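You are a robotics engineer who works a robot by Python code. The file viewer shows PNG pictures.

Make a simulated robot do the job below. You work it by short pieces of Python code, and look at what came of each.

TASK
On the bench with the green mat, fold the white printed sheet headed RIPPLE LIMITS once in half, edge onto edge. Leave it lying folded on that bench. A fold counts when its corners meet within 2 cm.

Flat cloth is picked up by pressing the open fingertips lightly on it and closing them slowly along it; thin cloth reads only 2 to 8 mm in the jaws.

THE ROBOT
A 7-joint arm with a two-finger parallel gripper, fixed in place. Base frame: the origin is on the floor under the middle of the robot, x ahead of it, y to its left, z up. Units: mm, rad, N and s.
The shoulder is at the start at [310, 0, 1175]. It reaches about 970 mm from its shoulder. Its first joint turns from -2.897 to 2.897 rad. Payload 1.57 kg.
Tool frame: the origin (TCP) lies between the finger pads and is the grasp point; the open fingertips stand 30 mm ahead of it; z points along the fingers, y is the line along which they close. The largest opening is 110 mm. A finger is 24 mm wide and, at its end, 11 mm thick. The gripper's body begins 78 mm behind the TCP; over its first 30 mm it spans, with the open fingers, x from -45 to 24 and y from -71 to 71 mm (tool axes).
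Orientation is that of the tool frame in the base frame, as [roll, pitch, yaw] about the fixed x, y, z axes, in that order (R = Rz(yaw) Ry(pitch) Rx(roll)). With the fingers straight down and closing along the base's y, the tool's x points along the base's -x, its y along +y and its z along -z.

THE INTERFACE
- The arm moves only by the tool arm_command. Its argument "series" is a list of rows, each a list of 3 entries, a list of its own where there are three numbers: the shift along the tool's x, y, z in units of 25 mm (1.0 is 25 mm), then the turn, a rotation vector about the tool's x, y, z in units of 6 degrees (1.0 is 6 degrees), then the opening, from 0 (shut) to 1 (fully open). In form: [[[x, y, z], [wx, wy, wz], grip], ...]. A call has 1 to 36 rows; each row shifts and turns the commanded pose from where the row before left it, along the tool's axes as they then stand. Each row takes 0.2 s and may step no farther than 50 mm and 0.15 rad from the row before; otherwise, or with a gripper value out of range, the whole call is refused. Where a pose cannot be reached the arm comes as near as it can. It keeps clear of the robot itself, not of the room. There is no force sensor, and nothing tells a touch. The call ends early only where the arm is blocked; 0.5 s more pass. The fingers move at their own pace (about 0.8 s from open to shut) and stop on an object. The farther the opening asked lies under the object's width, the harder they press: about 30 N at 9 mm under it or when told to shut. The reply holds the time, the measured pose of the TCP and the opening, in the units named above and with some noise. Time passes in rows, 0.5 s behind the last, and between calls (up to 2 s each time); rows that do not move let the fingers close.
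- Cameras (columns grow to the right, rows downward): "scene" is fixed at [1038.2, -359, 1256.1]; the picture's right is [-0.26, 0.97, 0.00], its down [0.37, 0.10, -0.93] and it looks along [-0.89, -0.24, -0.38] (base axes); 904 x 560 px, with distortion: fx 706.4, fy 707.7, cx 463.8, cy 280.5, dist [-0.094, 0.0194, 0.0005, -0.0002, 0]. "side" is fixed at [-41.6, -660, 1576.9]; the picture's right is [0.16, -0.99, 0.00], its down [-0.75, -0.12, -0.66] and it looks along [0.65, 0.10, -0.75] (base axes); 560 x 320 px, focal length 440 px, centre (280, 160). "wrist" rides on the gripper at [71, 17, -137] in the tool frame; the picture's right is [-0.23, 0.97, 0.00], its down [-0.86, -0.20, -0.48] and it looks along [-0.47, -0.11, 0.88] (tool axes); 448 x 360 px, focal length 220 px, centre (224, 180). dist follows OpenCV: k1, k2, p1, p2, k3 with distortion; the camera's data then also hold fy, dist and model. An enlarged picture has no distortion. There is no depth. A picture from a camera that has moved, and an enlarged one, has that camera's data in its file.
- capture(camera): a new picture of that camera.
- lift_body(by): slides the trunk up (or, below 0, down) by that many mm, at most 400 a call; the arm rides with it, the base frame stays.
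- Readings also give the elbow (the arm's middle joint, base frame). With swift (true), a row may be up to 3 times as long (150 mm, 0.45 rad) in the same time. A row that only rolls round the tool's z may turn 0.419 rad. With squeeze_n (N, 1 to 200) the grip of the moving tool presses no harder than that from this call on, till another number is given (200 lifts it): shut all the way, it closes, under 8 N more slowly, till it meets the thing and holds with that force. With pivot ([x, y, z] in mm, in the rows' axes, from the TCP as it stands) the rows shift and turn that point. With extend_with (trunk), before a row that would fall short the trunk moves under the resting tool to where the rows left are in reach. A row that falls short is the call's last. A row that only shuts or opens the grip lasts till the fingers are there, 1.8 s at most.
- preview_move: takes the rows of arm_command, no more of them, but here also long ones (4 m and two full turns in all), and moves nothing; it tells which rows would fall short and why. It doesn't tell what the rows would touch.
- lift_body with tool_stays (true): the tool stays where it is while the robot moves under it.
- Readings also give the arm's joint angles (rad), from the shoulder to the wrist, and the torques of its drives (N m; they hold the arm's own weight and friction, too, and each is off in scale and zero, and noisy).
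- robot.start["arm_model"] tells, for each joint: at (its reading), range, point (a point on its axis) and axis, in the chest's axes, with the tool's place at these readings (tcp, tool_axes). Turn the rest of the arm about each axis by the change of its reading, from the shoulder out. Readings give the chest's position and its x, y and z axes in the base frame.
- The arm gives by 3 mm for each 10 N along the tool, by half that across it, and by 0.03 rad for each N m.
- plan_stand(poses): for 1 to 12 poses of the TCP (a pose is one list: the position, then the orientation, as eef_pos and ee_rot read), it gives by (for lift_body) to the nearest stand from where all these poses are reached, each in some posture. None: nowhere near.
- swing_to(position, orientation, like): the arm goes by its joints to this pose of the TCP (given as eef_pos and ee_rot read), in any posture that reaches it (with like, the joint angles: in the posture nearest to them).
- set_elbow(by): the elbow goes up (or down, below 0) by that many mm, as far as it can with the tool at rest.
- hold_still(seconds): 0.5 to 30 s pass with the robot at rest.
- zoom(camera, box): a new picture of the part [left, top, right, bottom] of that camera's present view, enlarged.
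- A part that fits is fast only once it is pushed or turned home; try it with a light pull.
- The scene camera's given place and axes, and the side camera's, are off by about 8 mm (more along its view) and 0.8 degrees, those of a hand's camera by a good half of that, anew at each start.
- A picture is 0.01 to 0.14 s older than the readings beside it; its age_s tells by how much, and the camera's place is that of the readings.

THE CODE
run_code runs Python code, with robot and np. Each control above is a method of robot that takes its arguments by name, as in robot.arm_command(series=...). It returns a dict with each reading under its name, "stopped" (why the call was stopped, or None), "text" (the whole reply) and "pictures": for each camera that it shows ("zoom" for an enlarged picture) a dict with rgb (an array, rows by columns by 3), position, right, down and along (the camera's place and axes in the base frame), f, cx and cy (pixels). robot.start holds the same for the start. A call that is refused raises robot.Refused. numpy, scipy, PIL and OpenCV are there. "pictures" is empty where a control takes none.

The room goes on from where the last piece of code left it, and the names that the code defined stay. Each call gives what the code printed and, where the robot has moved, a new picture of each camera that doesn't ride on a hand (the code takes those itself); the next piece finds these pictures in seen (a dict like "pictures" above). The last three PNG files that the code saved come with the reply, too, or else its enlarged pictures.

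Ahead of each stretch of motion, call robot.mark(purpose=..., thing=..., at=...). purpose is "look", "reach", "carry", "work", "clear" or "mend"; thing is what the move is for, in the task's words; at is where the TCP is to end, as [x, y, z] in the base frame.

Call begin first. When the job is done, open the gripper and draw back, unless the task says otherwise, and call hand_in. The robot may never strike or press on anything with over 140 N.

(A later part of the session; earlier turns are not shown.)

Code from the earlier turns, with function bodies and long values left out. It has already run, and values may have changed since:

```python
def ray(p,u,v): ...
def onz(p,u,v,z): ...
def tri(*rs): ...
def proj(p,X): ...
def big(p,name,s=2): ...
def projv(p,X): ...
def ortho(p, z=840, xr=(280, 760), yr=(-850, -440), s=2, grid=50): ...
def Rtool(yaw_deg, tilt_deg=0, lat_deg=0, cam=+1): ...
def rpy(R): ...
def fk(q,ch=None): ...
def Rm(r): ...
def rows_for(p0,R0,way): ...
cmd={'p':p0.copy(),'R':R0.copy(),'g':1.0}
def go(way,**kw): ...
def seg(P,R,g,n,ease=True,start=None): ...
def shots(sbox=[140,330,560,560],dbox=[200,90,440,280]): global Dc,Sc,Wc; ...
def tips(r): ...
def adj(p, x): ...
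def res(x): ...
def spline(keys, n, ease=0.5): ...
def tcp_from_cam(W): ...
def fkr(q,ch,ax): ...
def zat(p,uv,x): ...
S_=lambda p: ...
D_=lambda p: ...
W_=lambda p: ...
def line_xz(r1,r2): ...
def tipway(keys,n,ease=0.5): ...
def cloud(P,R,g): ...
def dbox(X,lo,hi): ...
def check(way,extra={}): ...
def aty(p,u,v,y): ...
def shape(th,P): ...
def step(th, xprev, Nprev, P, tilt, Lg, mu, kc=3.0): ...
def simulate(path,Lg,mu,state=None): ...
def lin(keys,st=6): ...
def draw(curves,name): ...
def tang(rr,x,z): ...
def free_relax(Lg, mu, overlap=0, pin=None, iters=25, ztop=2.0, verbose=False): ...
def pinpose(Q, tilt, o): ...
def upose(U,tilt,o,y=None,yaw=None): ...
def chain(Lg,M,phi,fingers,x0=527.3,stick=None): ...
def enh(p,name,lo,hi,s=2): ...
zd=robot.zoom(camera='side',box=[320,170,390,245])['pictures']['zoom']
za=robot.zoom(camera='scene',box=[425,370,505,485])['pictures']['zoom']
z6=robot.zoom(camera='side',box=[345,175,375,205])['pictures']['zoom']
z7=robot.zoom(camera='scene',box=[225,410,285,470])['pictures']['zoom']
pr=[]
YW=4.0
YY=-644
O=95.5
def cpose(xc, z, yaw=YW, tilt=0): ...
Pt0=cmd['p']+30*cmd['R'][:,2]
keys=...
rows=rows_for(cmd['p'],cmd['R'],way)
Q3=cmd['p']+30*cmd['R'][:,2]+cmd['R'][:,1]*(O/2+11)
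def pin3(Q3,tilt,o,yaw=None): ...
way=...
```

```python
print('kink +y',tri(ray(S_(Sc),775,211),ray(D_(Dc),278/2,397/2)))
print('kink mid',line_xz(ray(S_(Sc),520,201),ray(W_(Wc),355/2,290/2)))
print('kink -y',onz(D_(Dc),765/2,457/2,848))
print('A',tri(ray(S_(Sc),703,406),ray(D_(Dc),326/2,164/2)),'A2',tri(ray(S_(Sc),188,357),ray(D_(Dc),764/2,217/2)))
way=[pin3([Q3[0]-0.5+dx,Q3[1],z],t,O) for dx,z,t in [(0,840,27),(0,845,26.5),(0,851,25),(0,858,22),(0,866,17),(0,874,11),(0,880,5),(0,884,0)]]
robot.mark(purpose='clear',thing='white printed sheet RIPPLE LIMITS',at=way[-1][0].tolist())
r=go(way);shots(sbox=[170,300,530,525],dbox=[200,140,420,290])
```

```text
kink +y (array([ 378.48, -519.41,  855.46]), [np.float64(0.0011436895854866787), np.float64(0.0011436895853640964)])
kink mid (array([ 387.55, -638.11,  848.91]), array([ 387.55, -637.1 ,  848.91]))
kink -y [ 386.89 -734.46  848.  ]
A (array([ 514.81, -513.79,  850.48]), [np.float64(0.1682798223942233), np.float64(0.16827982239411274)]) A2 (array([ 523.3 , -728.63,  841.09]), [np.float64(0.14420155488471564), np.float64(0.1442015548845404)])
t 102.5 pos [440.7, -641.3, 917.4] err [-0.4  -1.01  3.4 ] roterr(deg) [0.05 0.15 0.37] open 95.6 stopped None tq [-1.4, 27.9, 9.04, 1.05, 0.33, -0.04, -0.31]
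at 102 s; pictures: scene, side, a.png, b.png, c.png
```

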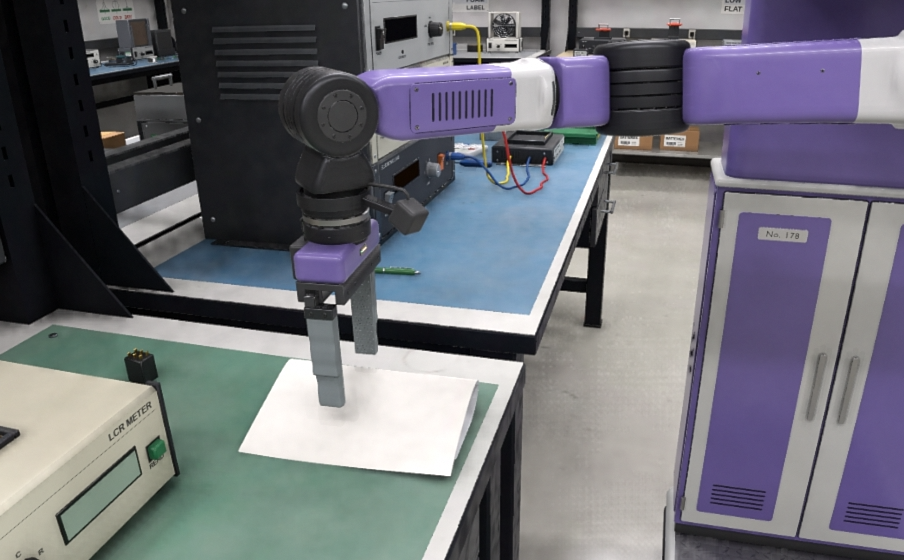

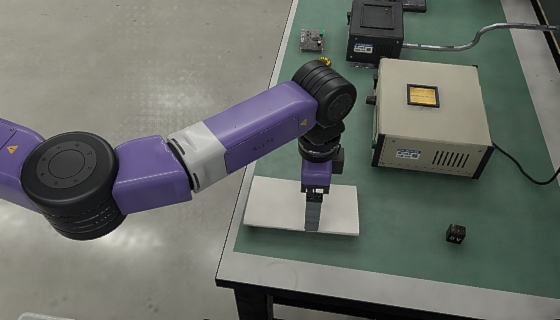

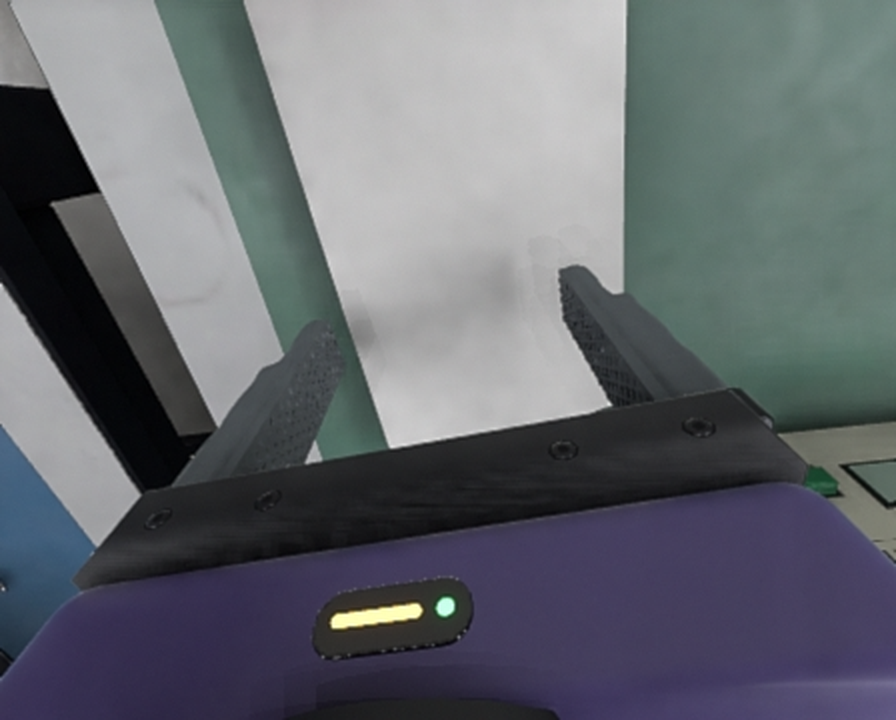

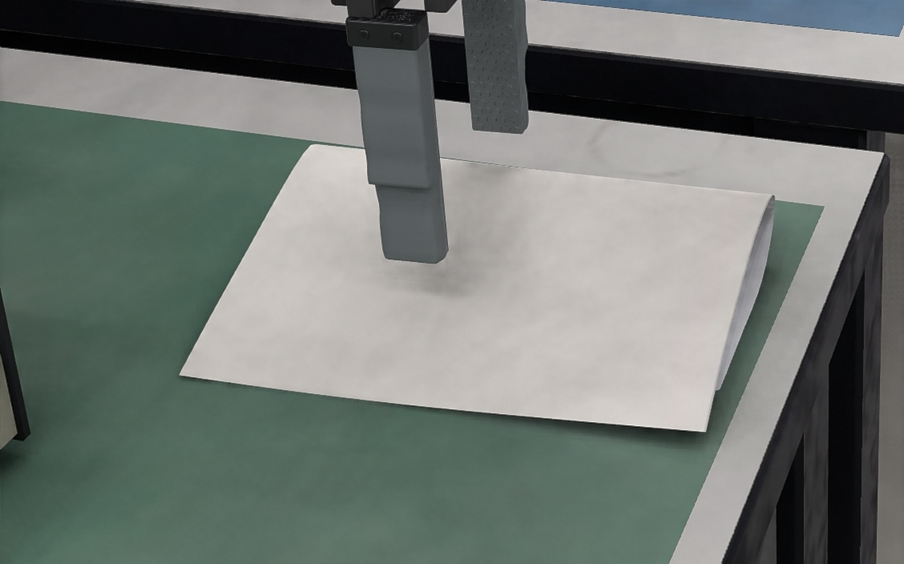

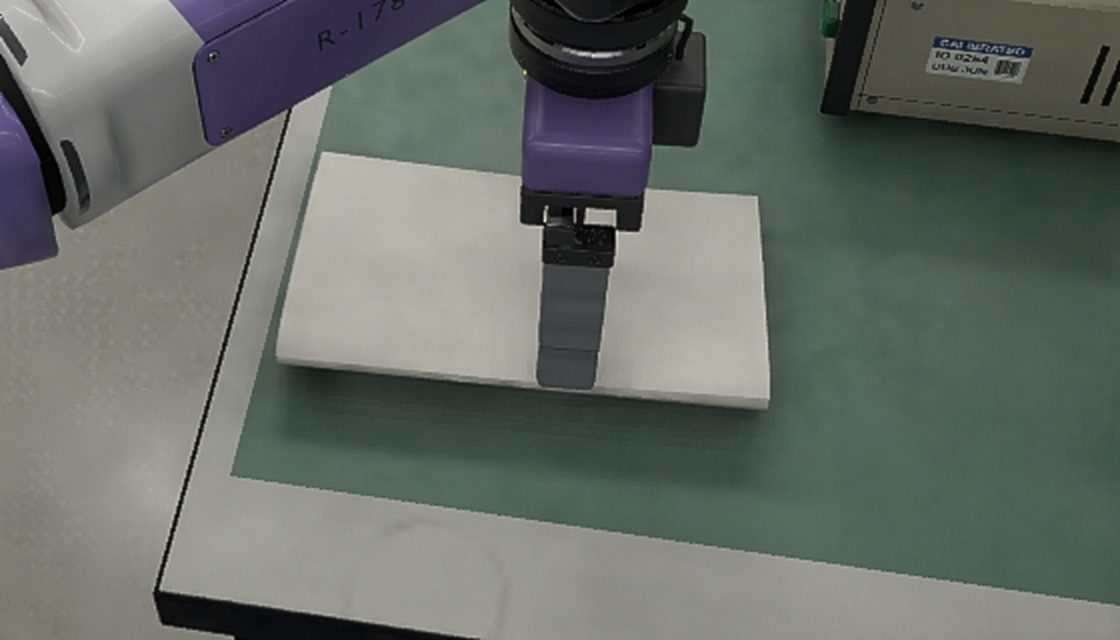

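```python
print('A',tri(ray(S_(Sc),706,432),ray(D_(Dc),321/2,152/2)))
print('A2',tri(ray(S_(Sc),179,375),ray(D_(Dc),758/2,197/2)))
print('kink +y',tri(ray(S_(Sc),773,196),ray(D_(Dc),277/2,356/2)))
print('kink -y',tri(ray(S_(Sc),313,144),ray(D_(Dc),770/2,398/2)))
print('kink mid',line_xz(ray(S_(Sc),520,167),ray(W_(Wc),345/2,320/2)))
print('low +y',onz(S_(Sc),720,389,840.8),onz(S_(Sc),738,340,840.8))
z6=robot.zoom(camera='side',box=[335,175,385,240])['pictures']['zoom']
za=robot.zoom(camera='scene',box=[425,370,505,485])['pictures']['zoom']
z7=robot.zoom(camera='scene',box=[225,350,325,470])['pictures']['zoom']
big(z6,'a.png');big(za,'b.png',1);big(z7,'c.png',1)
```

```text
A (array([ 524.78, -509.47,  846.85]), [np.float64(0.5288512437138269), np.float64(0.5288512437138732)])
A2 (array([ 535.11, -725.28,  841.23]), [np.float64(0.003257283151591241), np.float64(0.0032572831517485154)])
kink +y (array([ 390.27, -517.38,  870.13]), [np.float64(0.01877599633373535), np.float64(0.018775996333626695)])
kink -y (array([ 401.25, -732.92,  873.39]), [np.float64(0.3158918849085576), np.float64(0.3158918849084652)])
kink mid (array([ 392.52, -634.86,  869.9 ]), array([ 392.52, -641.74,  869.9 ]))
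low +y [ 490.62 -514.14  840.8 ] [ 457.29 -515.71  840.8 ]
at 102 s; pictures: a.png, b.png, c.png
```

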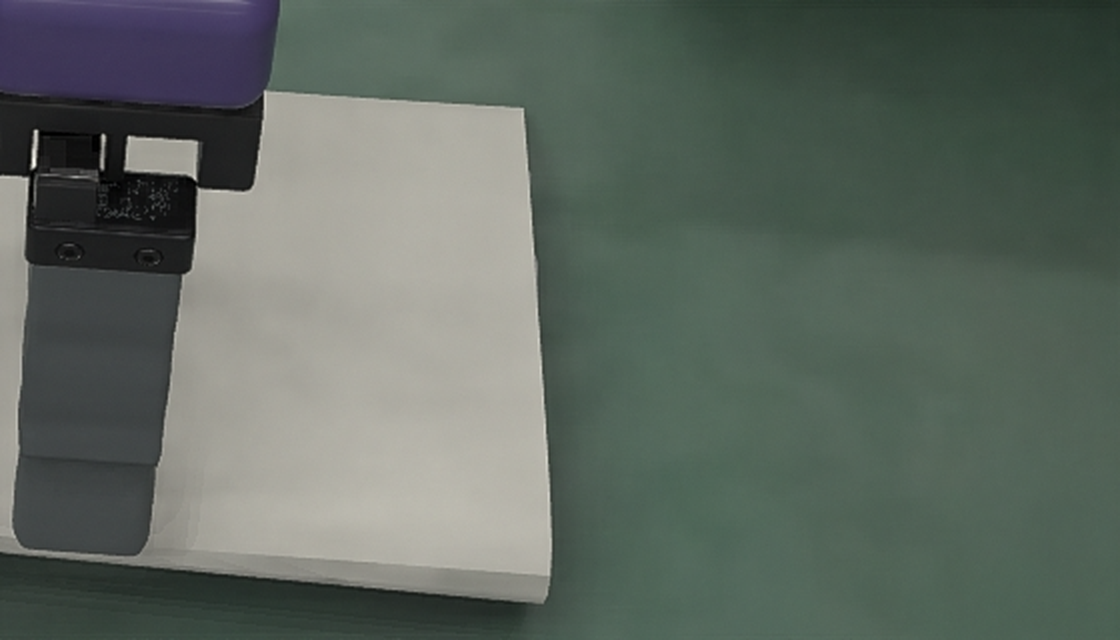

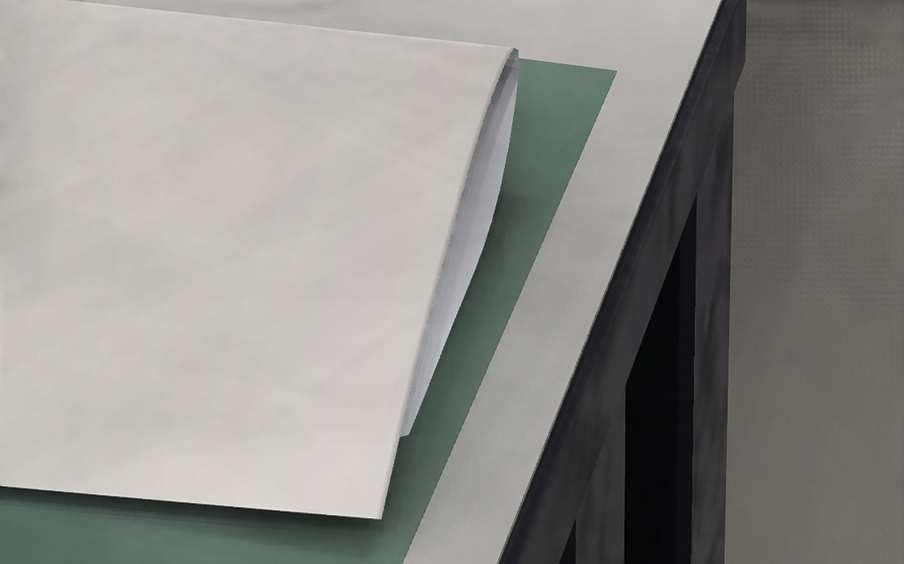

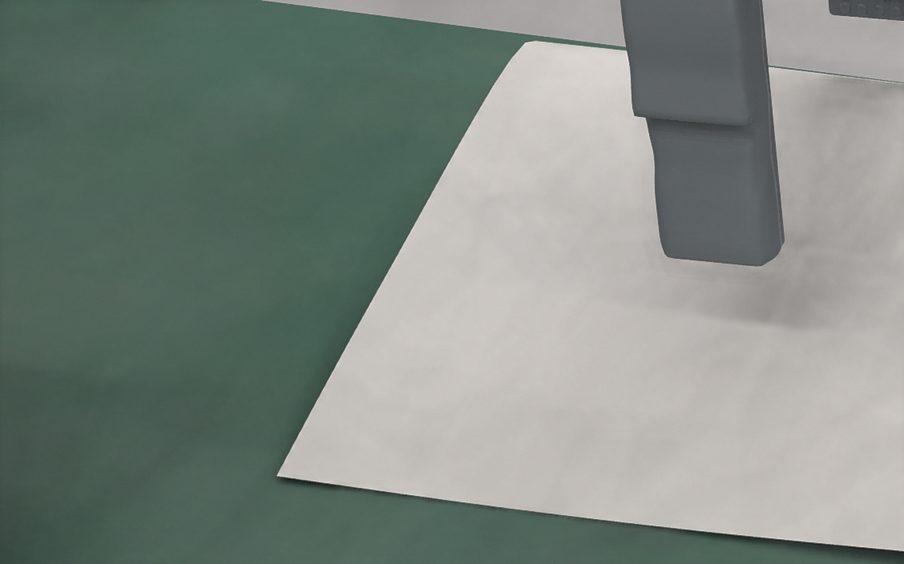

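```python
r=robot.hold_still(seconds=5)
shots(sbox=[170,300,530,525],dbox=[200,140,420,290])
acc=[]
for i in range(6): 
    z6=robot.zoom(camera='side',box=[345,178,371,208])['pictures']['zoom'];acc.append(z6['rgb'].astype(float))
z6['rgb']=np.uint8(np.mean(acc,0));big(z6,'a.png')
print({k:v for k,v in z6.items() if k in('f','cx','cy')})
for X in ([520,-728.7,840.6],[515,-729,840.6],[500,-730,840.6],[535.1,-725.3,841.2]): print(X,proj(D_(z6),X)*2)
big(Sc,'b.png',1)
```

```text
{'f': 4689.0, 'cx': -552.0, 'cy': -192.0}
[520, -728.7, 840.6] [552.55 304.81]
[515, -729, 840.6] [553.31 346.26]
[500, -730, 840.6] [556.67 472.56]
[535.1, -725.3, 841.2] [525.55 174.49]
at 107 s; pictures: scene, side, c.png, a.png, b.png
```

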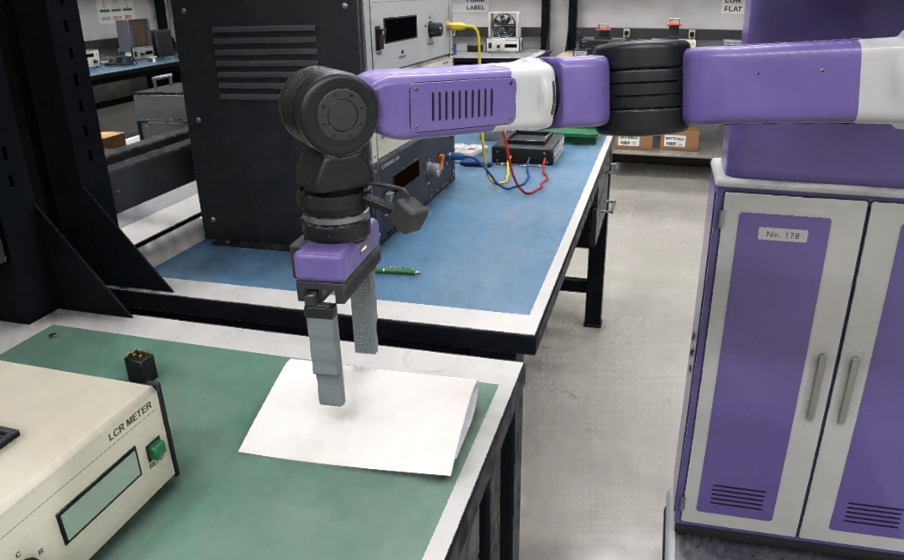

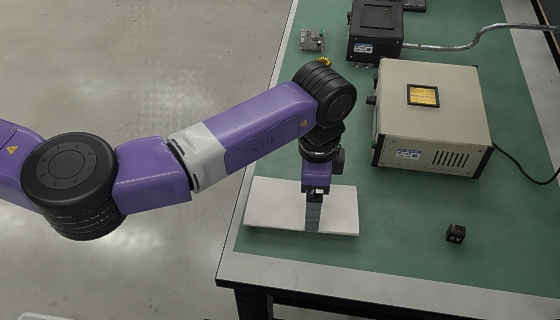

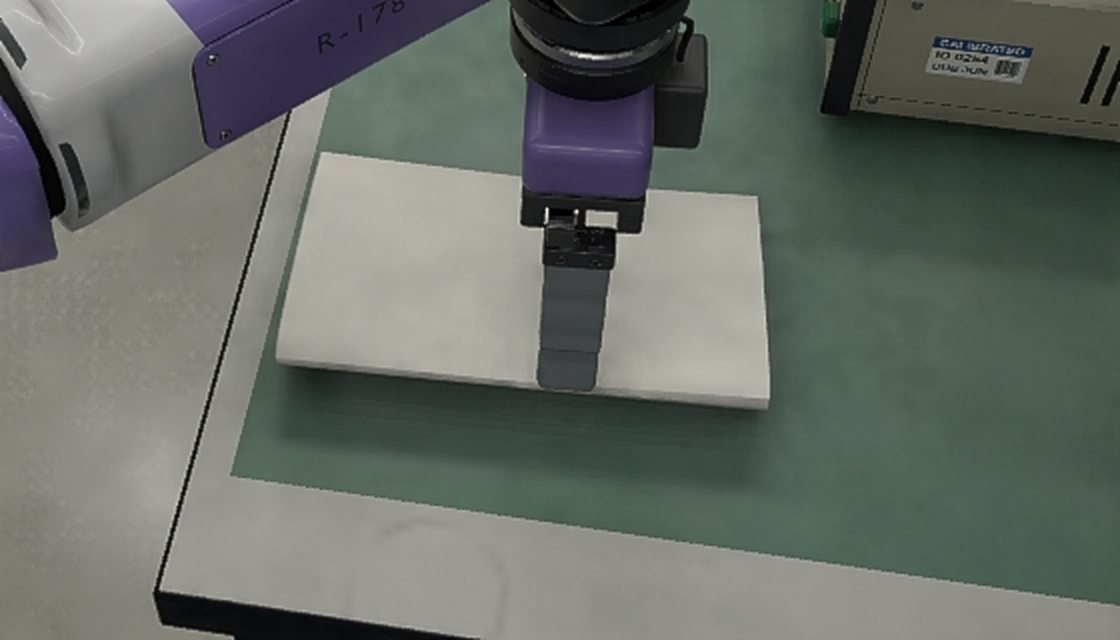

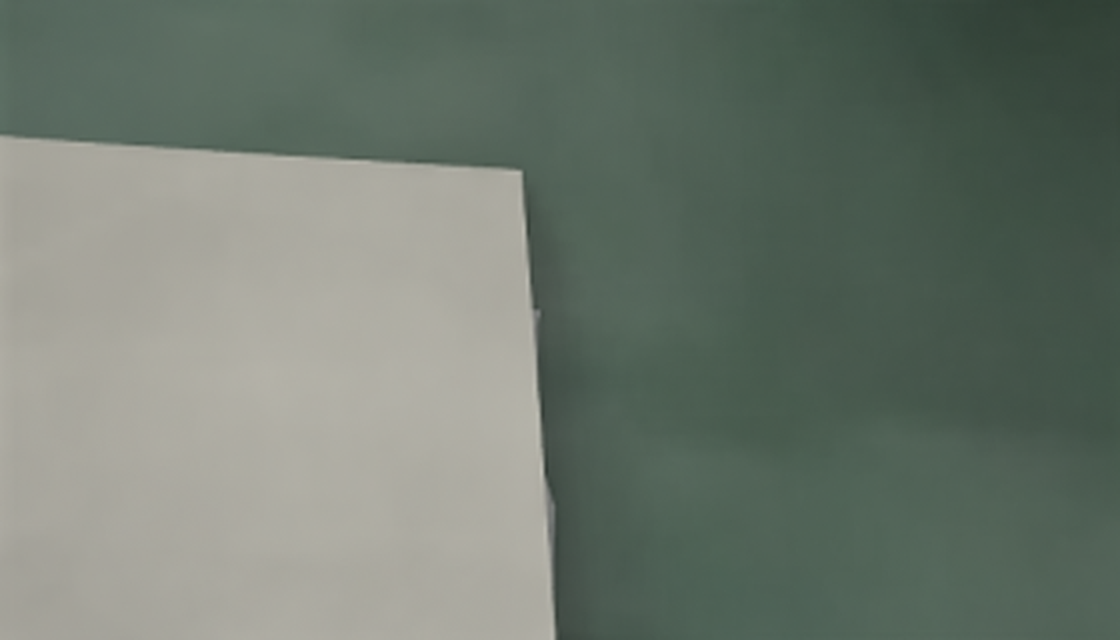

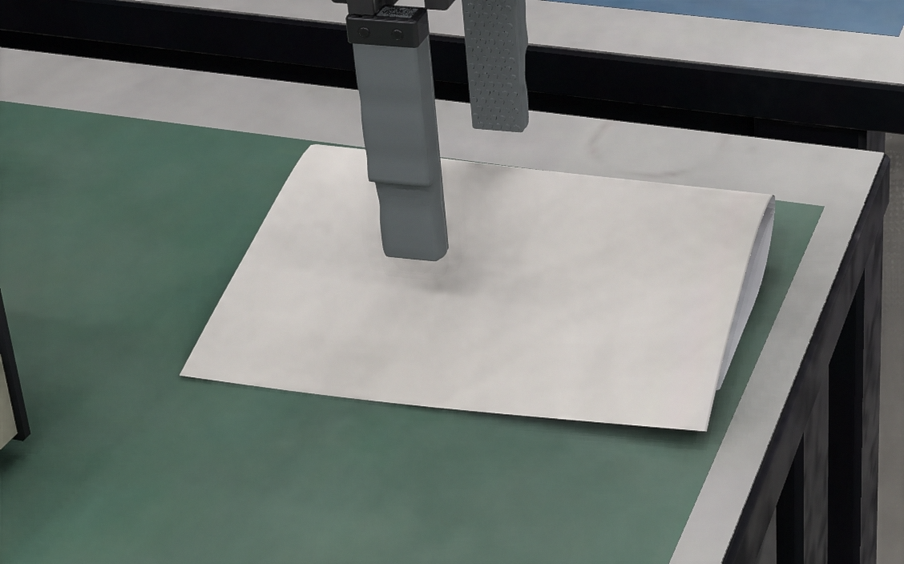

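```python
B=onz(D_(z6),541/2,310/2,840.6);A2=onz(D_(z6),522/2,170/2,841.2);print(B,A2,np.linalg.norm(B-A2))
robot.mark(purpose='clear',thing='white printed sheet RIPPLE LIMITS',at=[440,-480,1060])
keys=[(cmd['p'],(YW,0,0),cmd['g']),([441,-625,965],(YW,0,0),1.0),([440,-480,1060],(YW,0,0),1.0)]
r=go(spline(keys,10,0.7))
r=robot.hold_still(seconds=2)
Sc=robot.zoom(camera='scene',box=[170,300,530,525])['pictures']['zoom']
z6=robot.zoom(camera='side',box=[345,178,371,208])['pictures']['zoom']
Dc=robot.zoom(camera='side',box=[200,140,420,290])['pictures']['zoom']
big(z6,'a.png');big(Sc,'b.png',1);big(Dc,'c.png')
```

```text
[ 519.17 -727.57  840.6 ] [ 535.57 -724.88  841.2 ] 16.63729632527069
t 110.0 pos [438.0, -481.0, 1062.9] err [-2.  -1.   2.9] roterr(deg) [0.04 0.21 0.37] open 110.0 stopped None tq [-0.79, 21.47, 10.16, -1.67, 0.33, -0.09, -0.28]
at 112 s; pictures: scene, side, a.png, b.png, c.png
```

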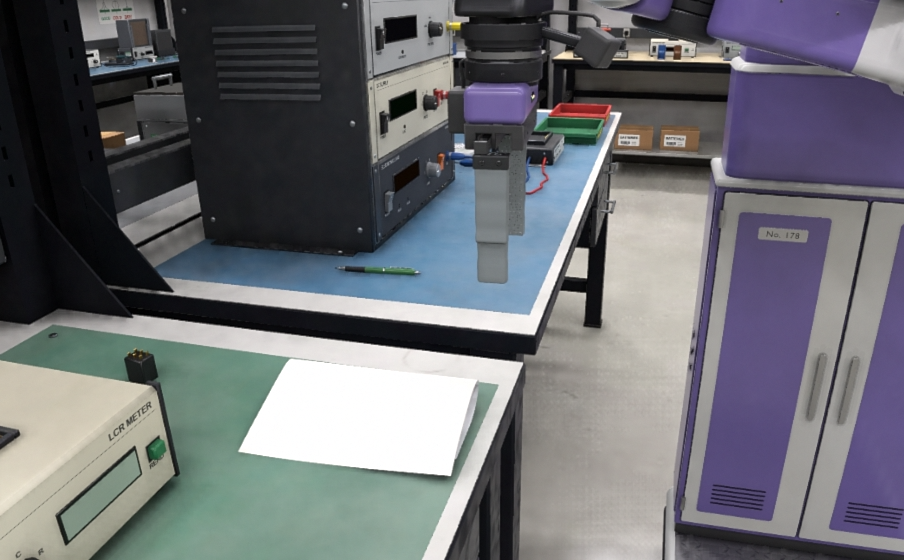

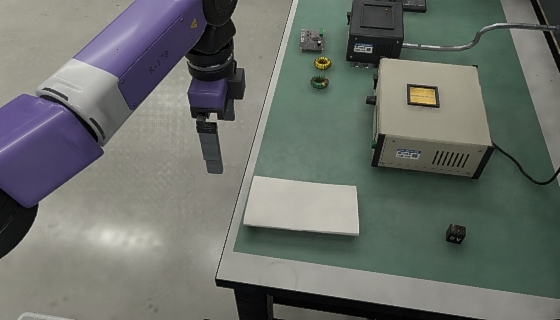

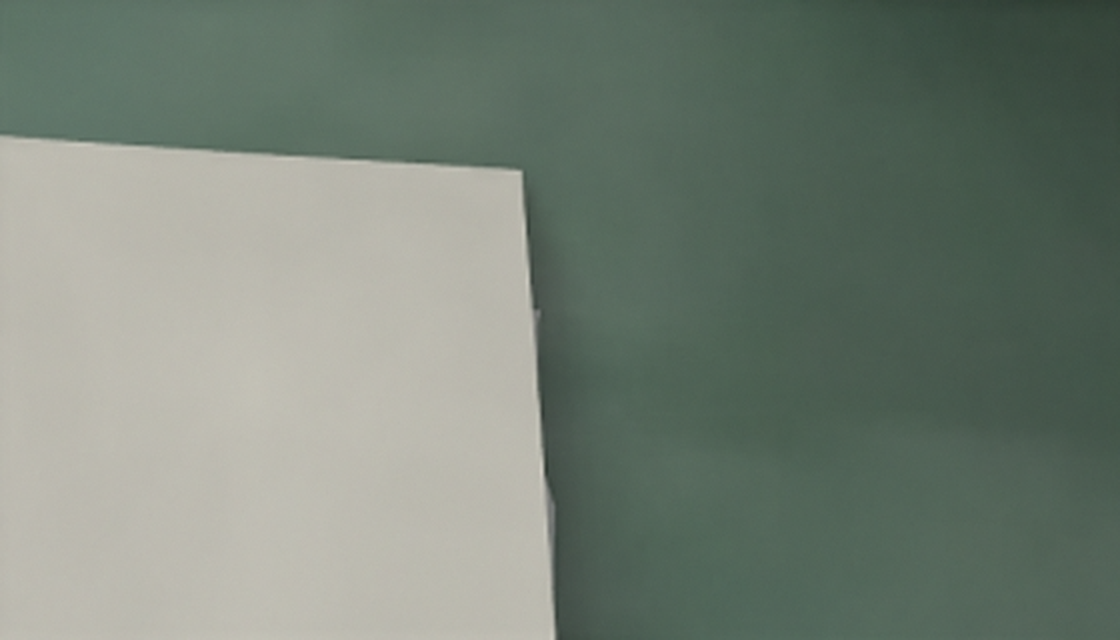

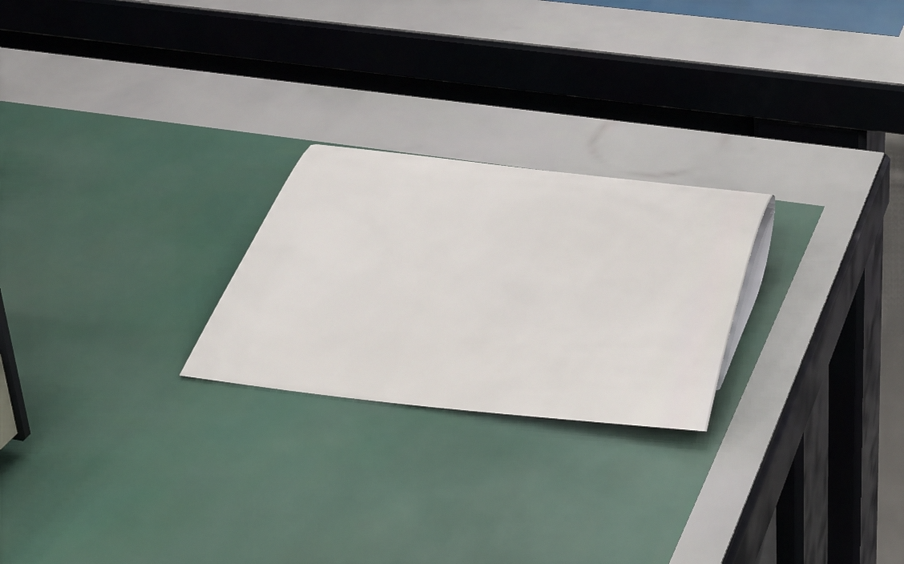

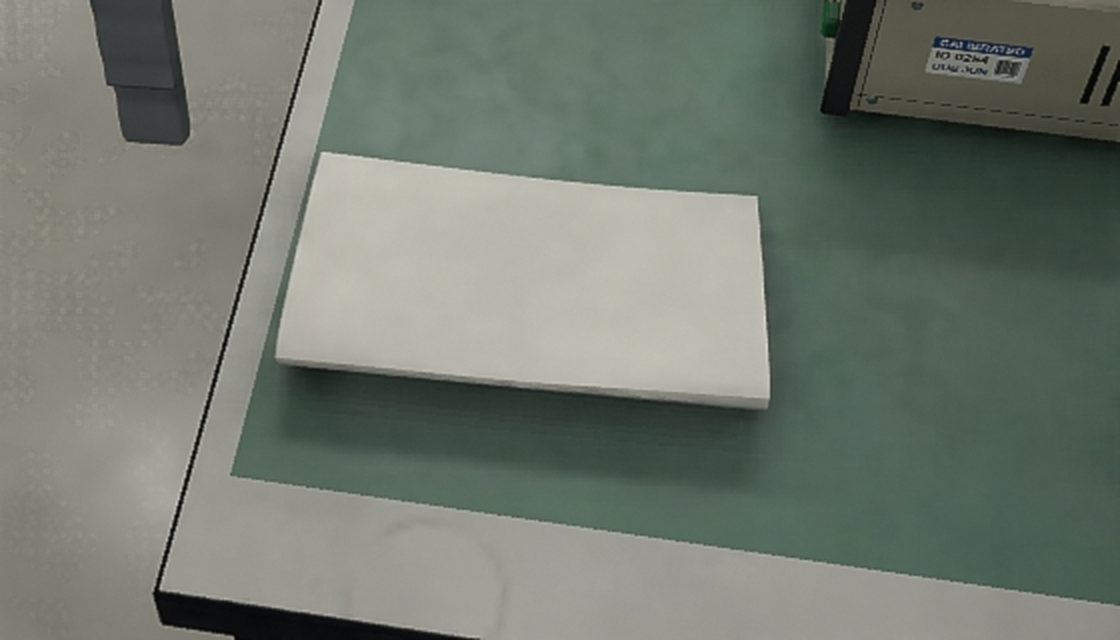

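Request:
hand_in()

```text
Handed in.
```

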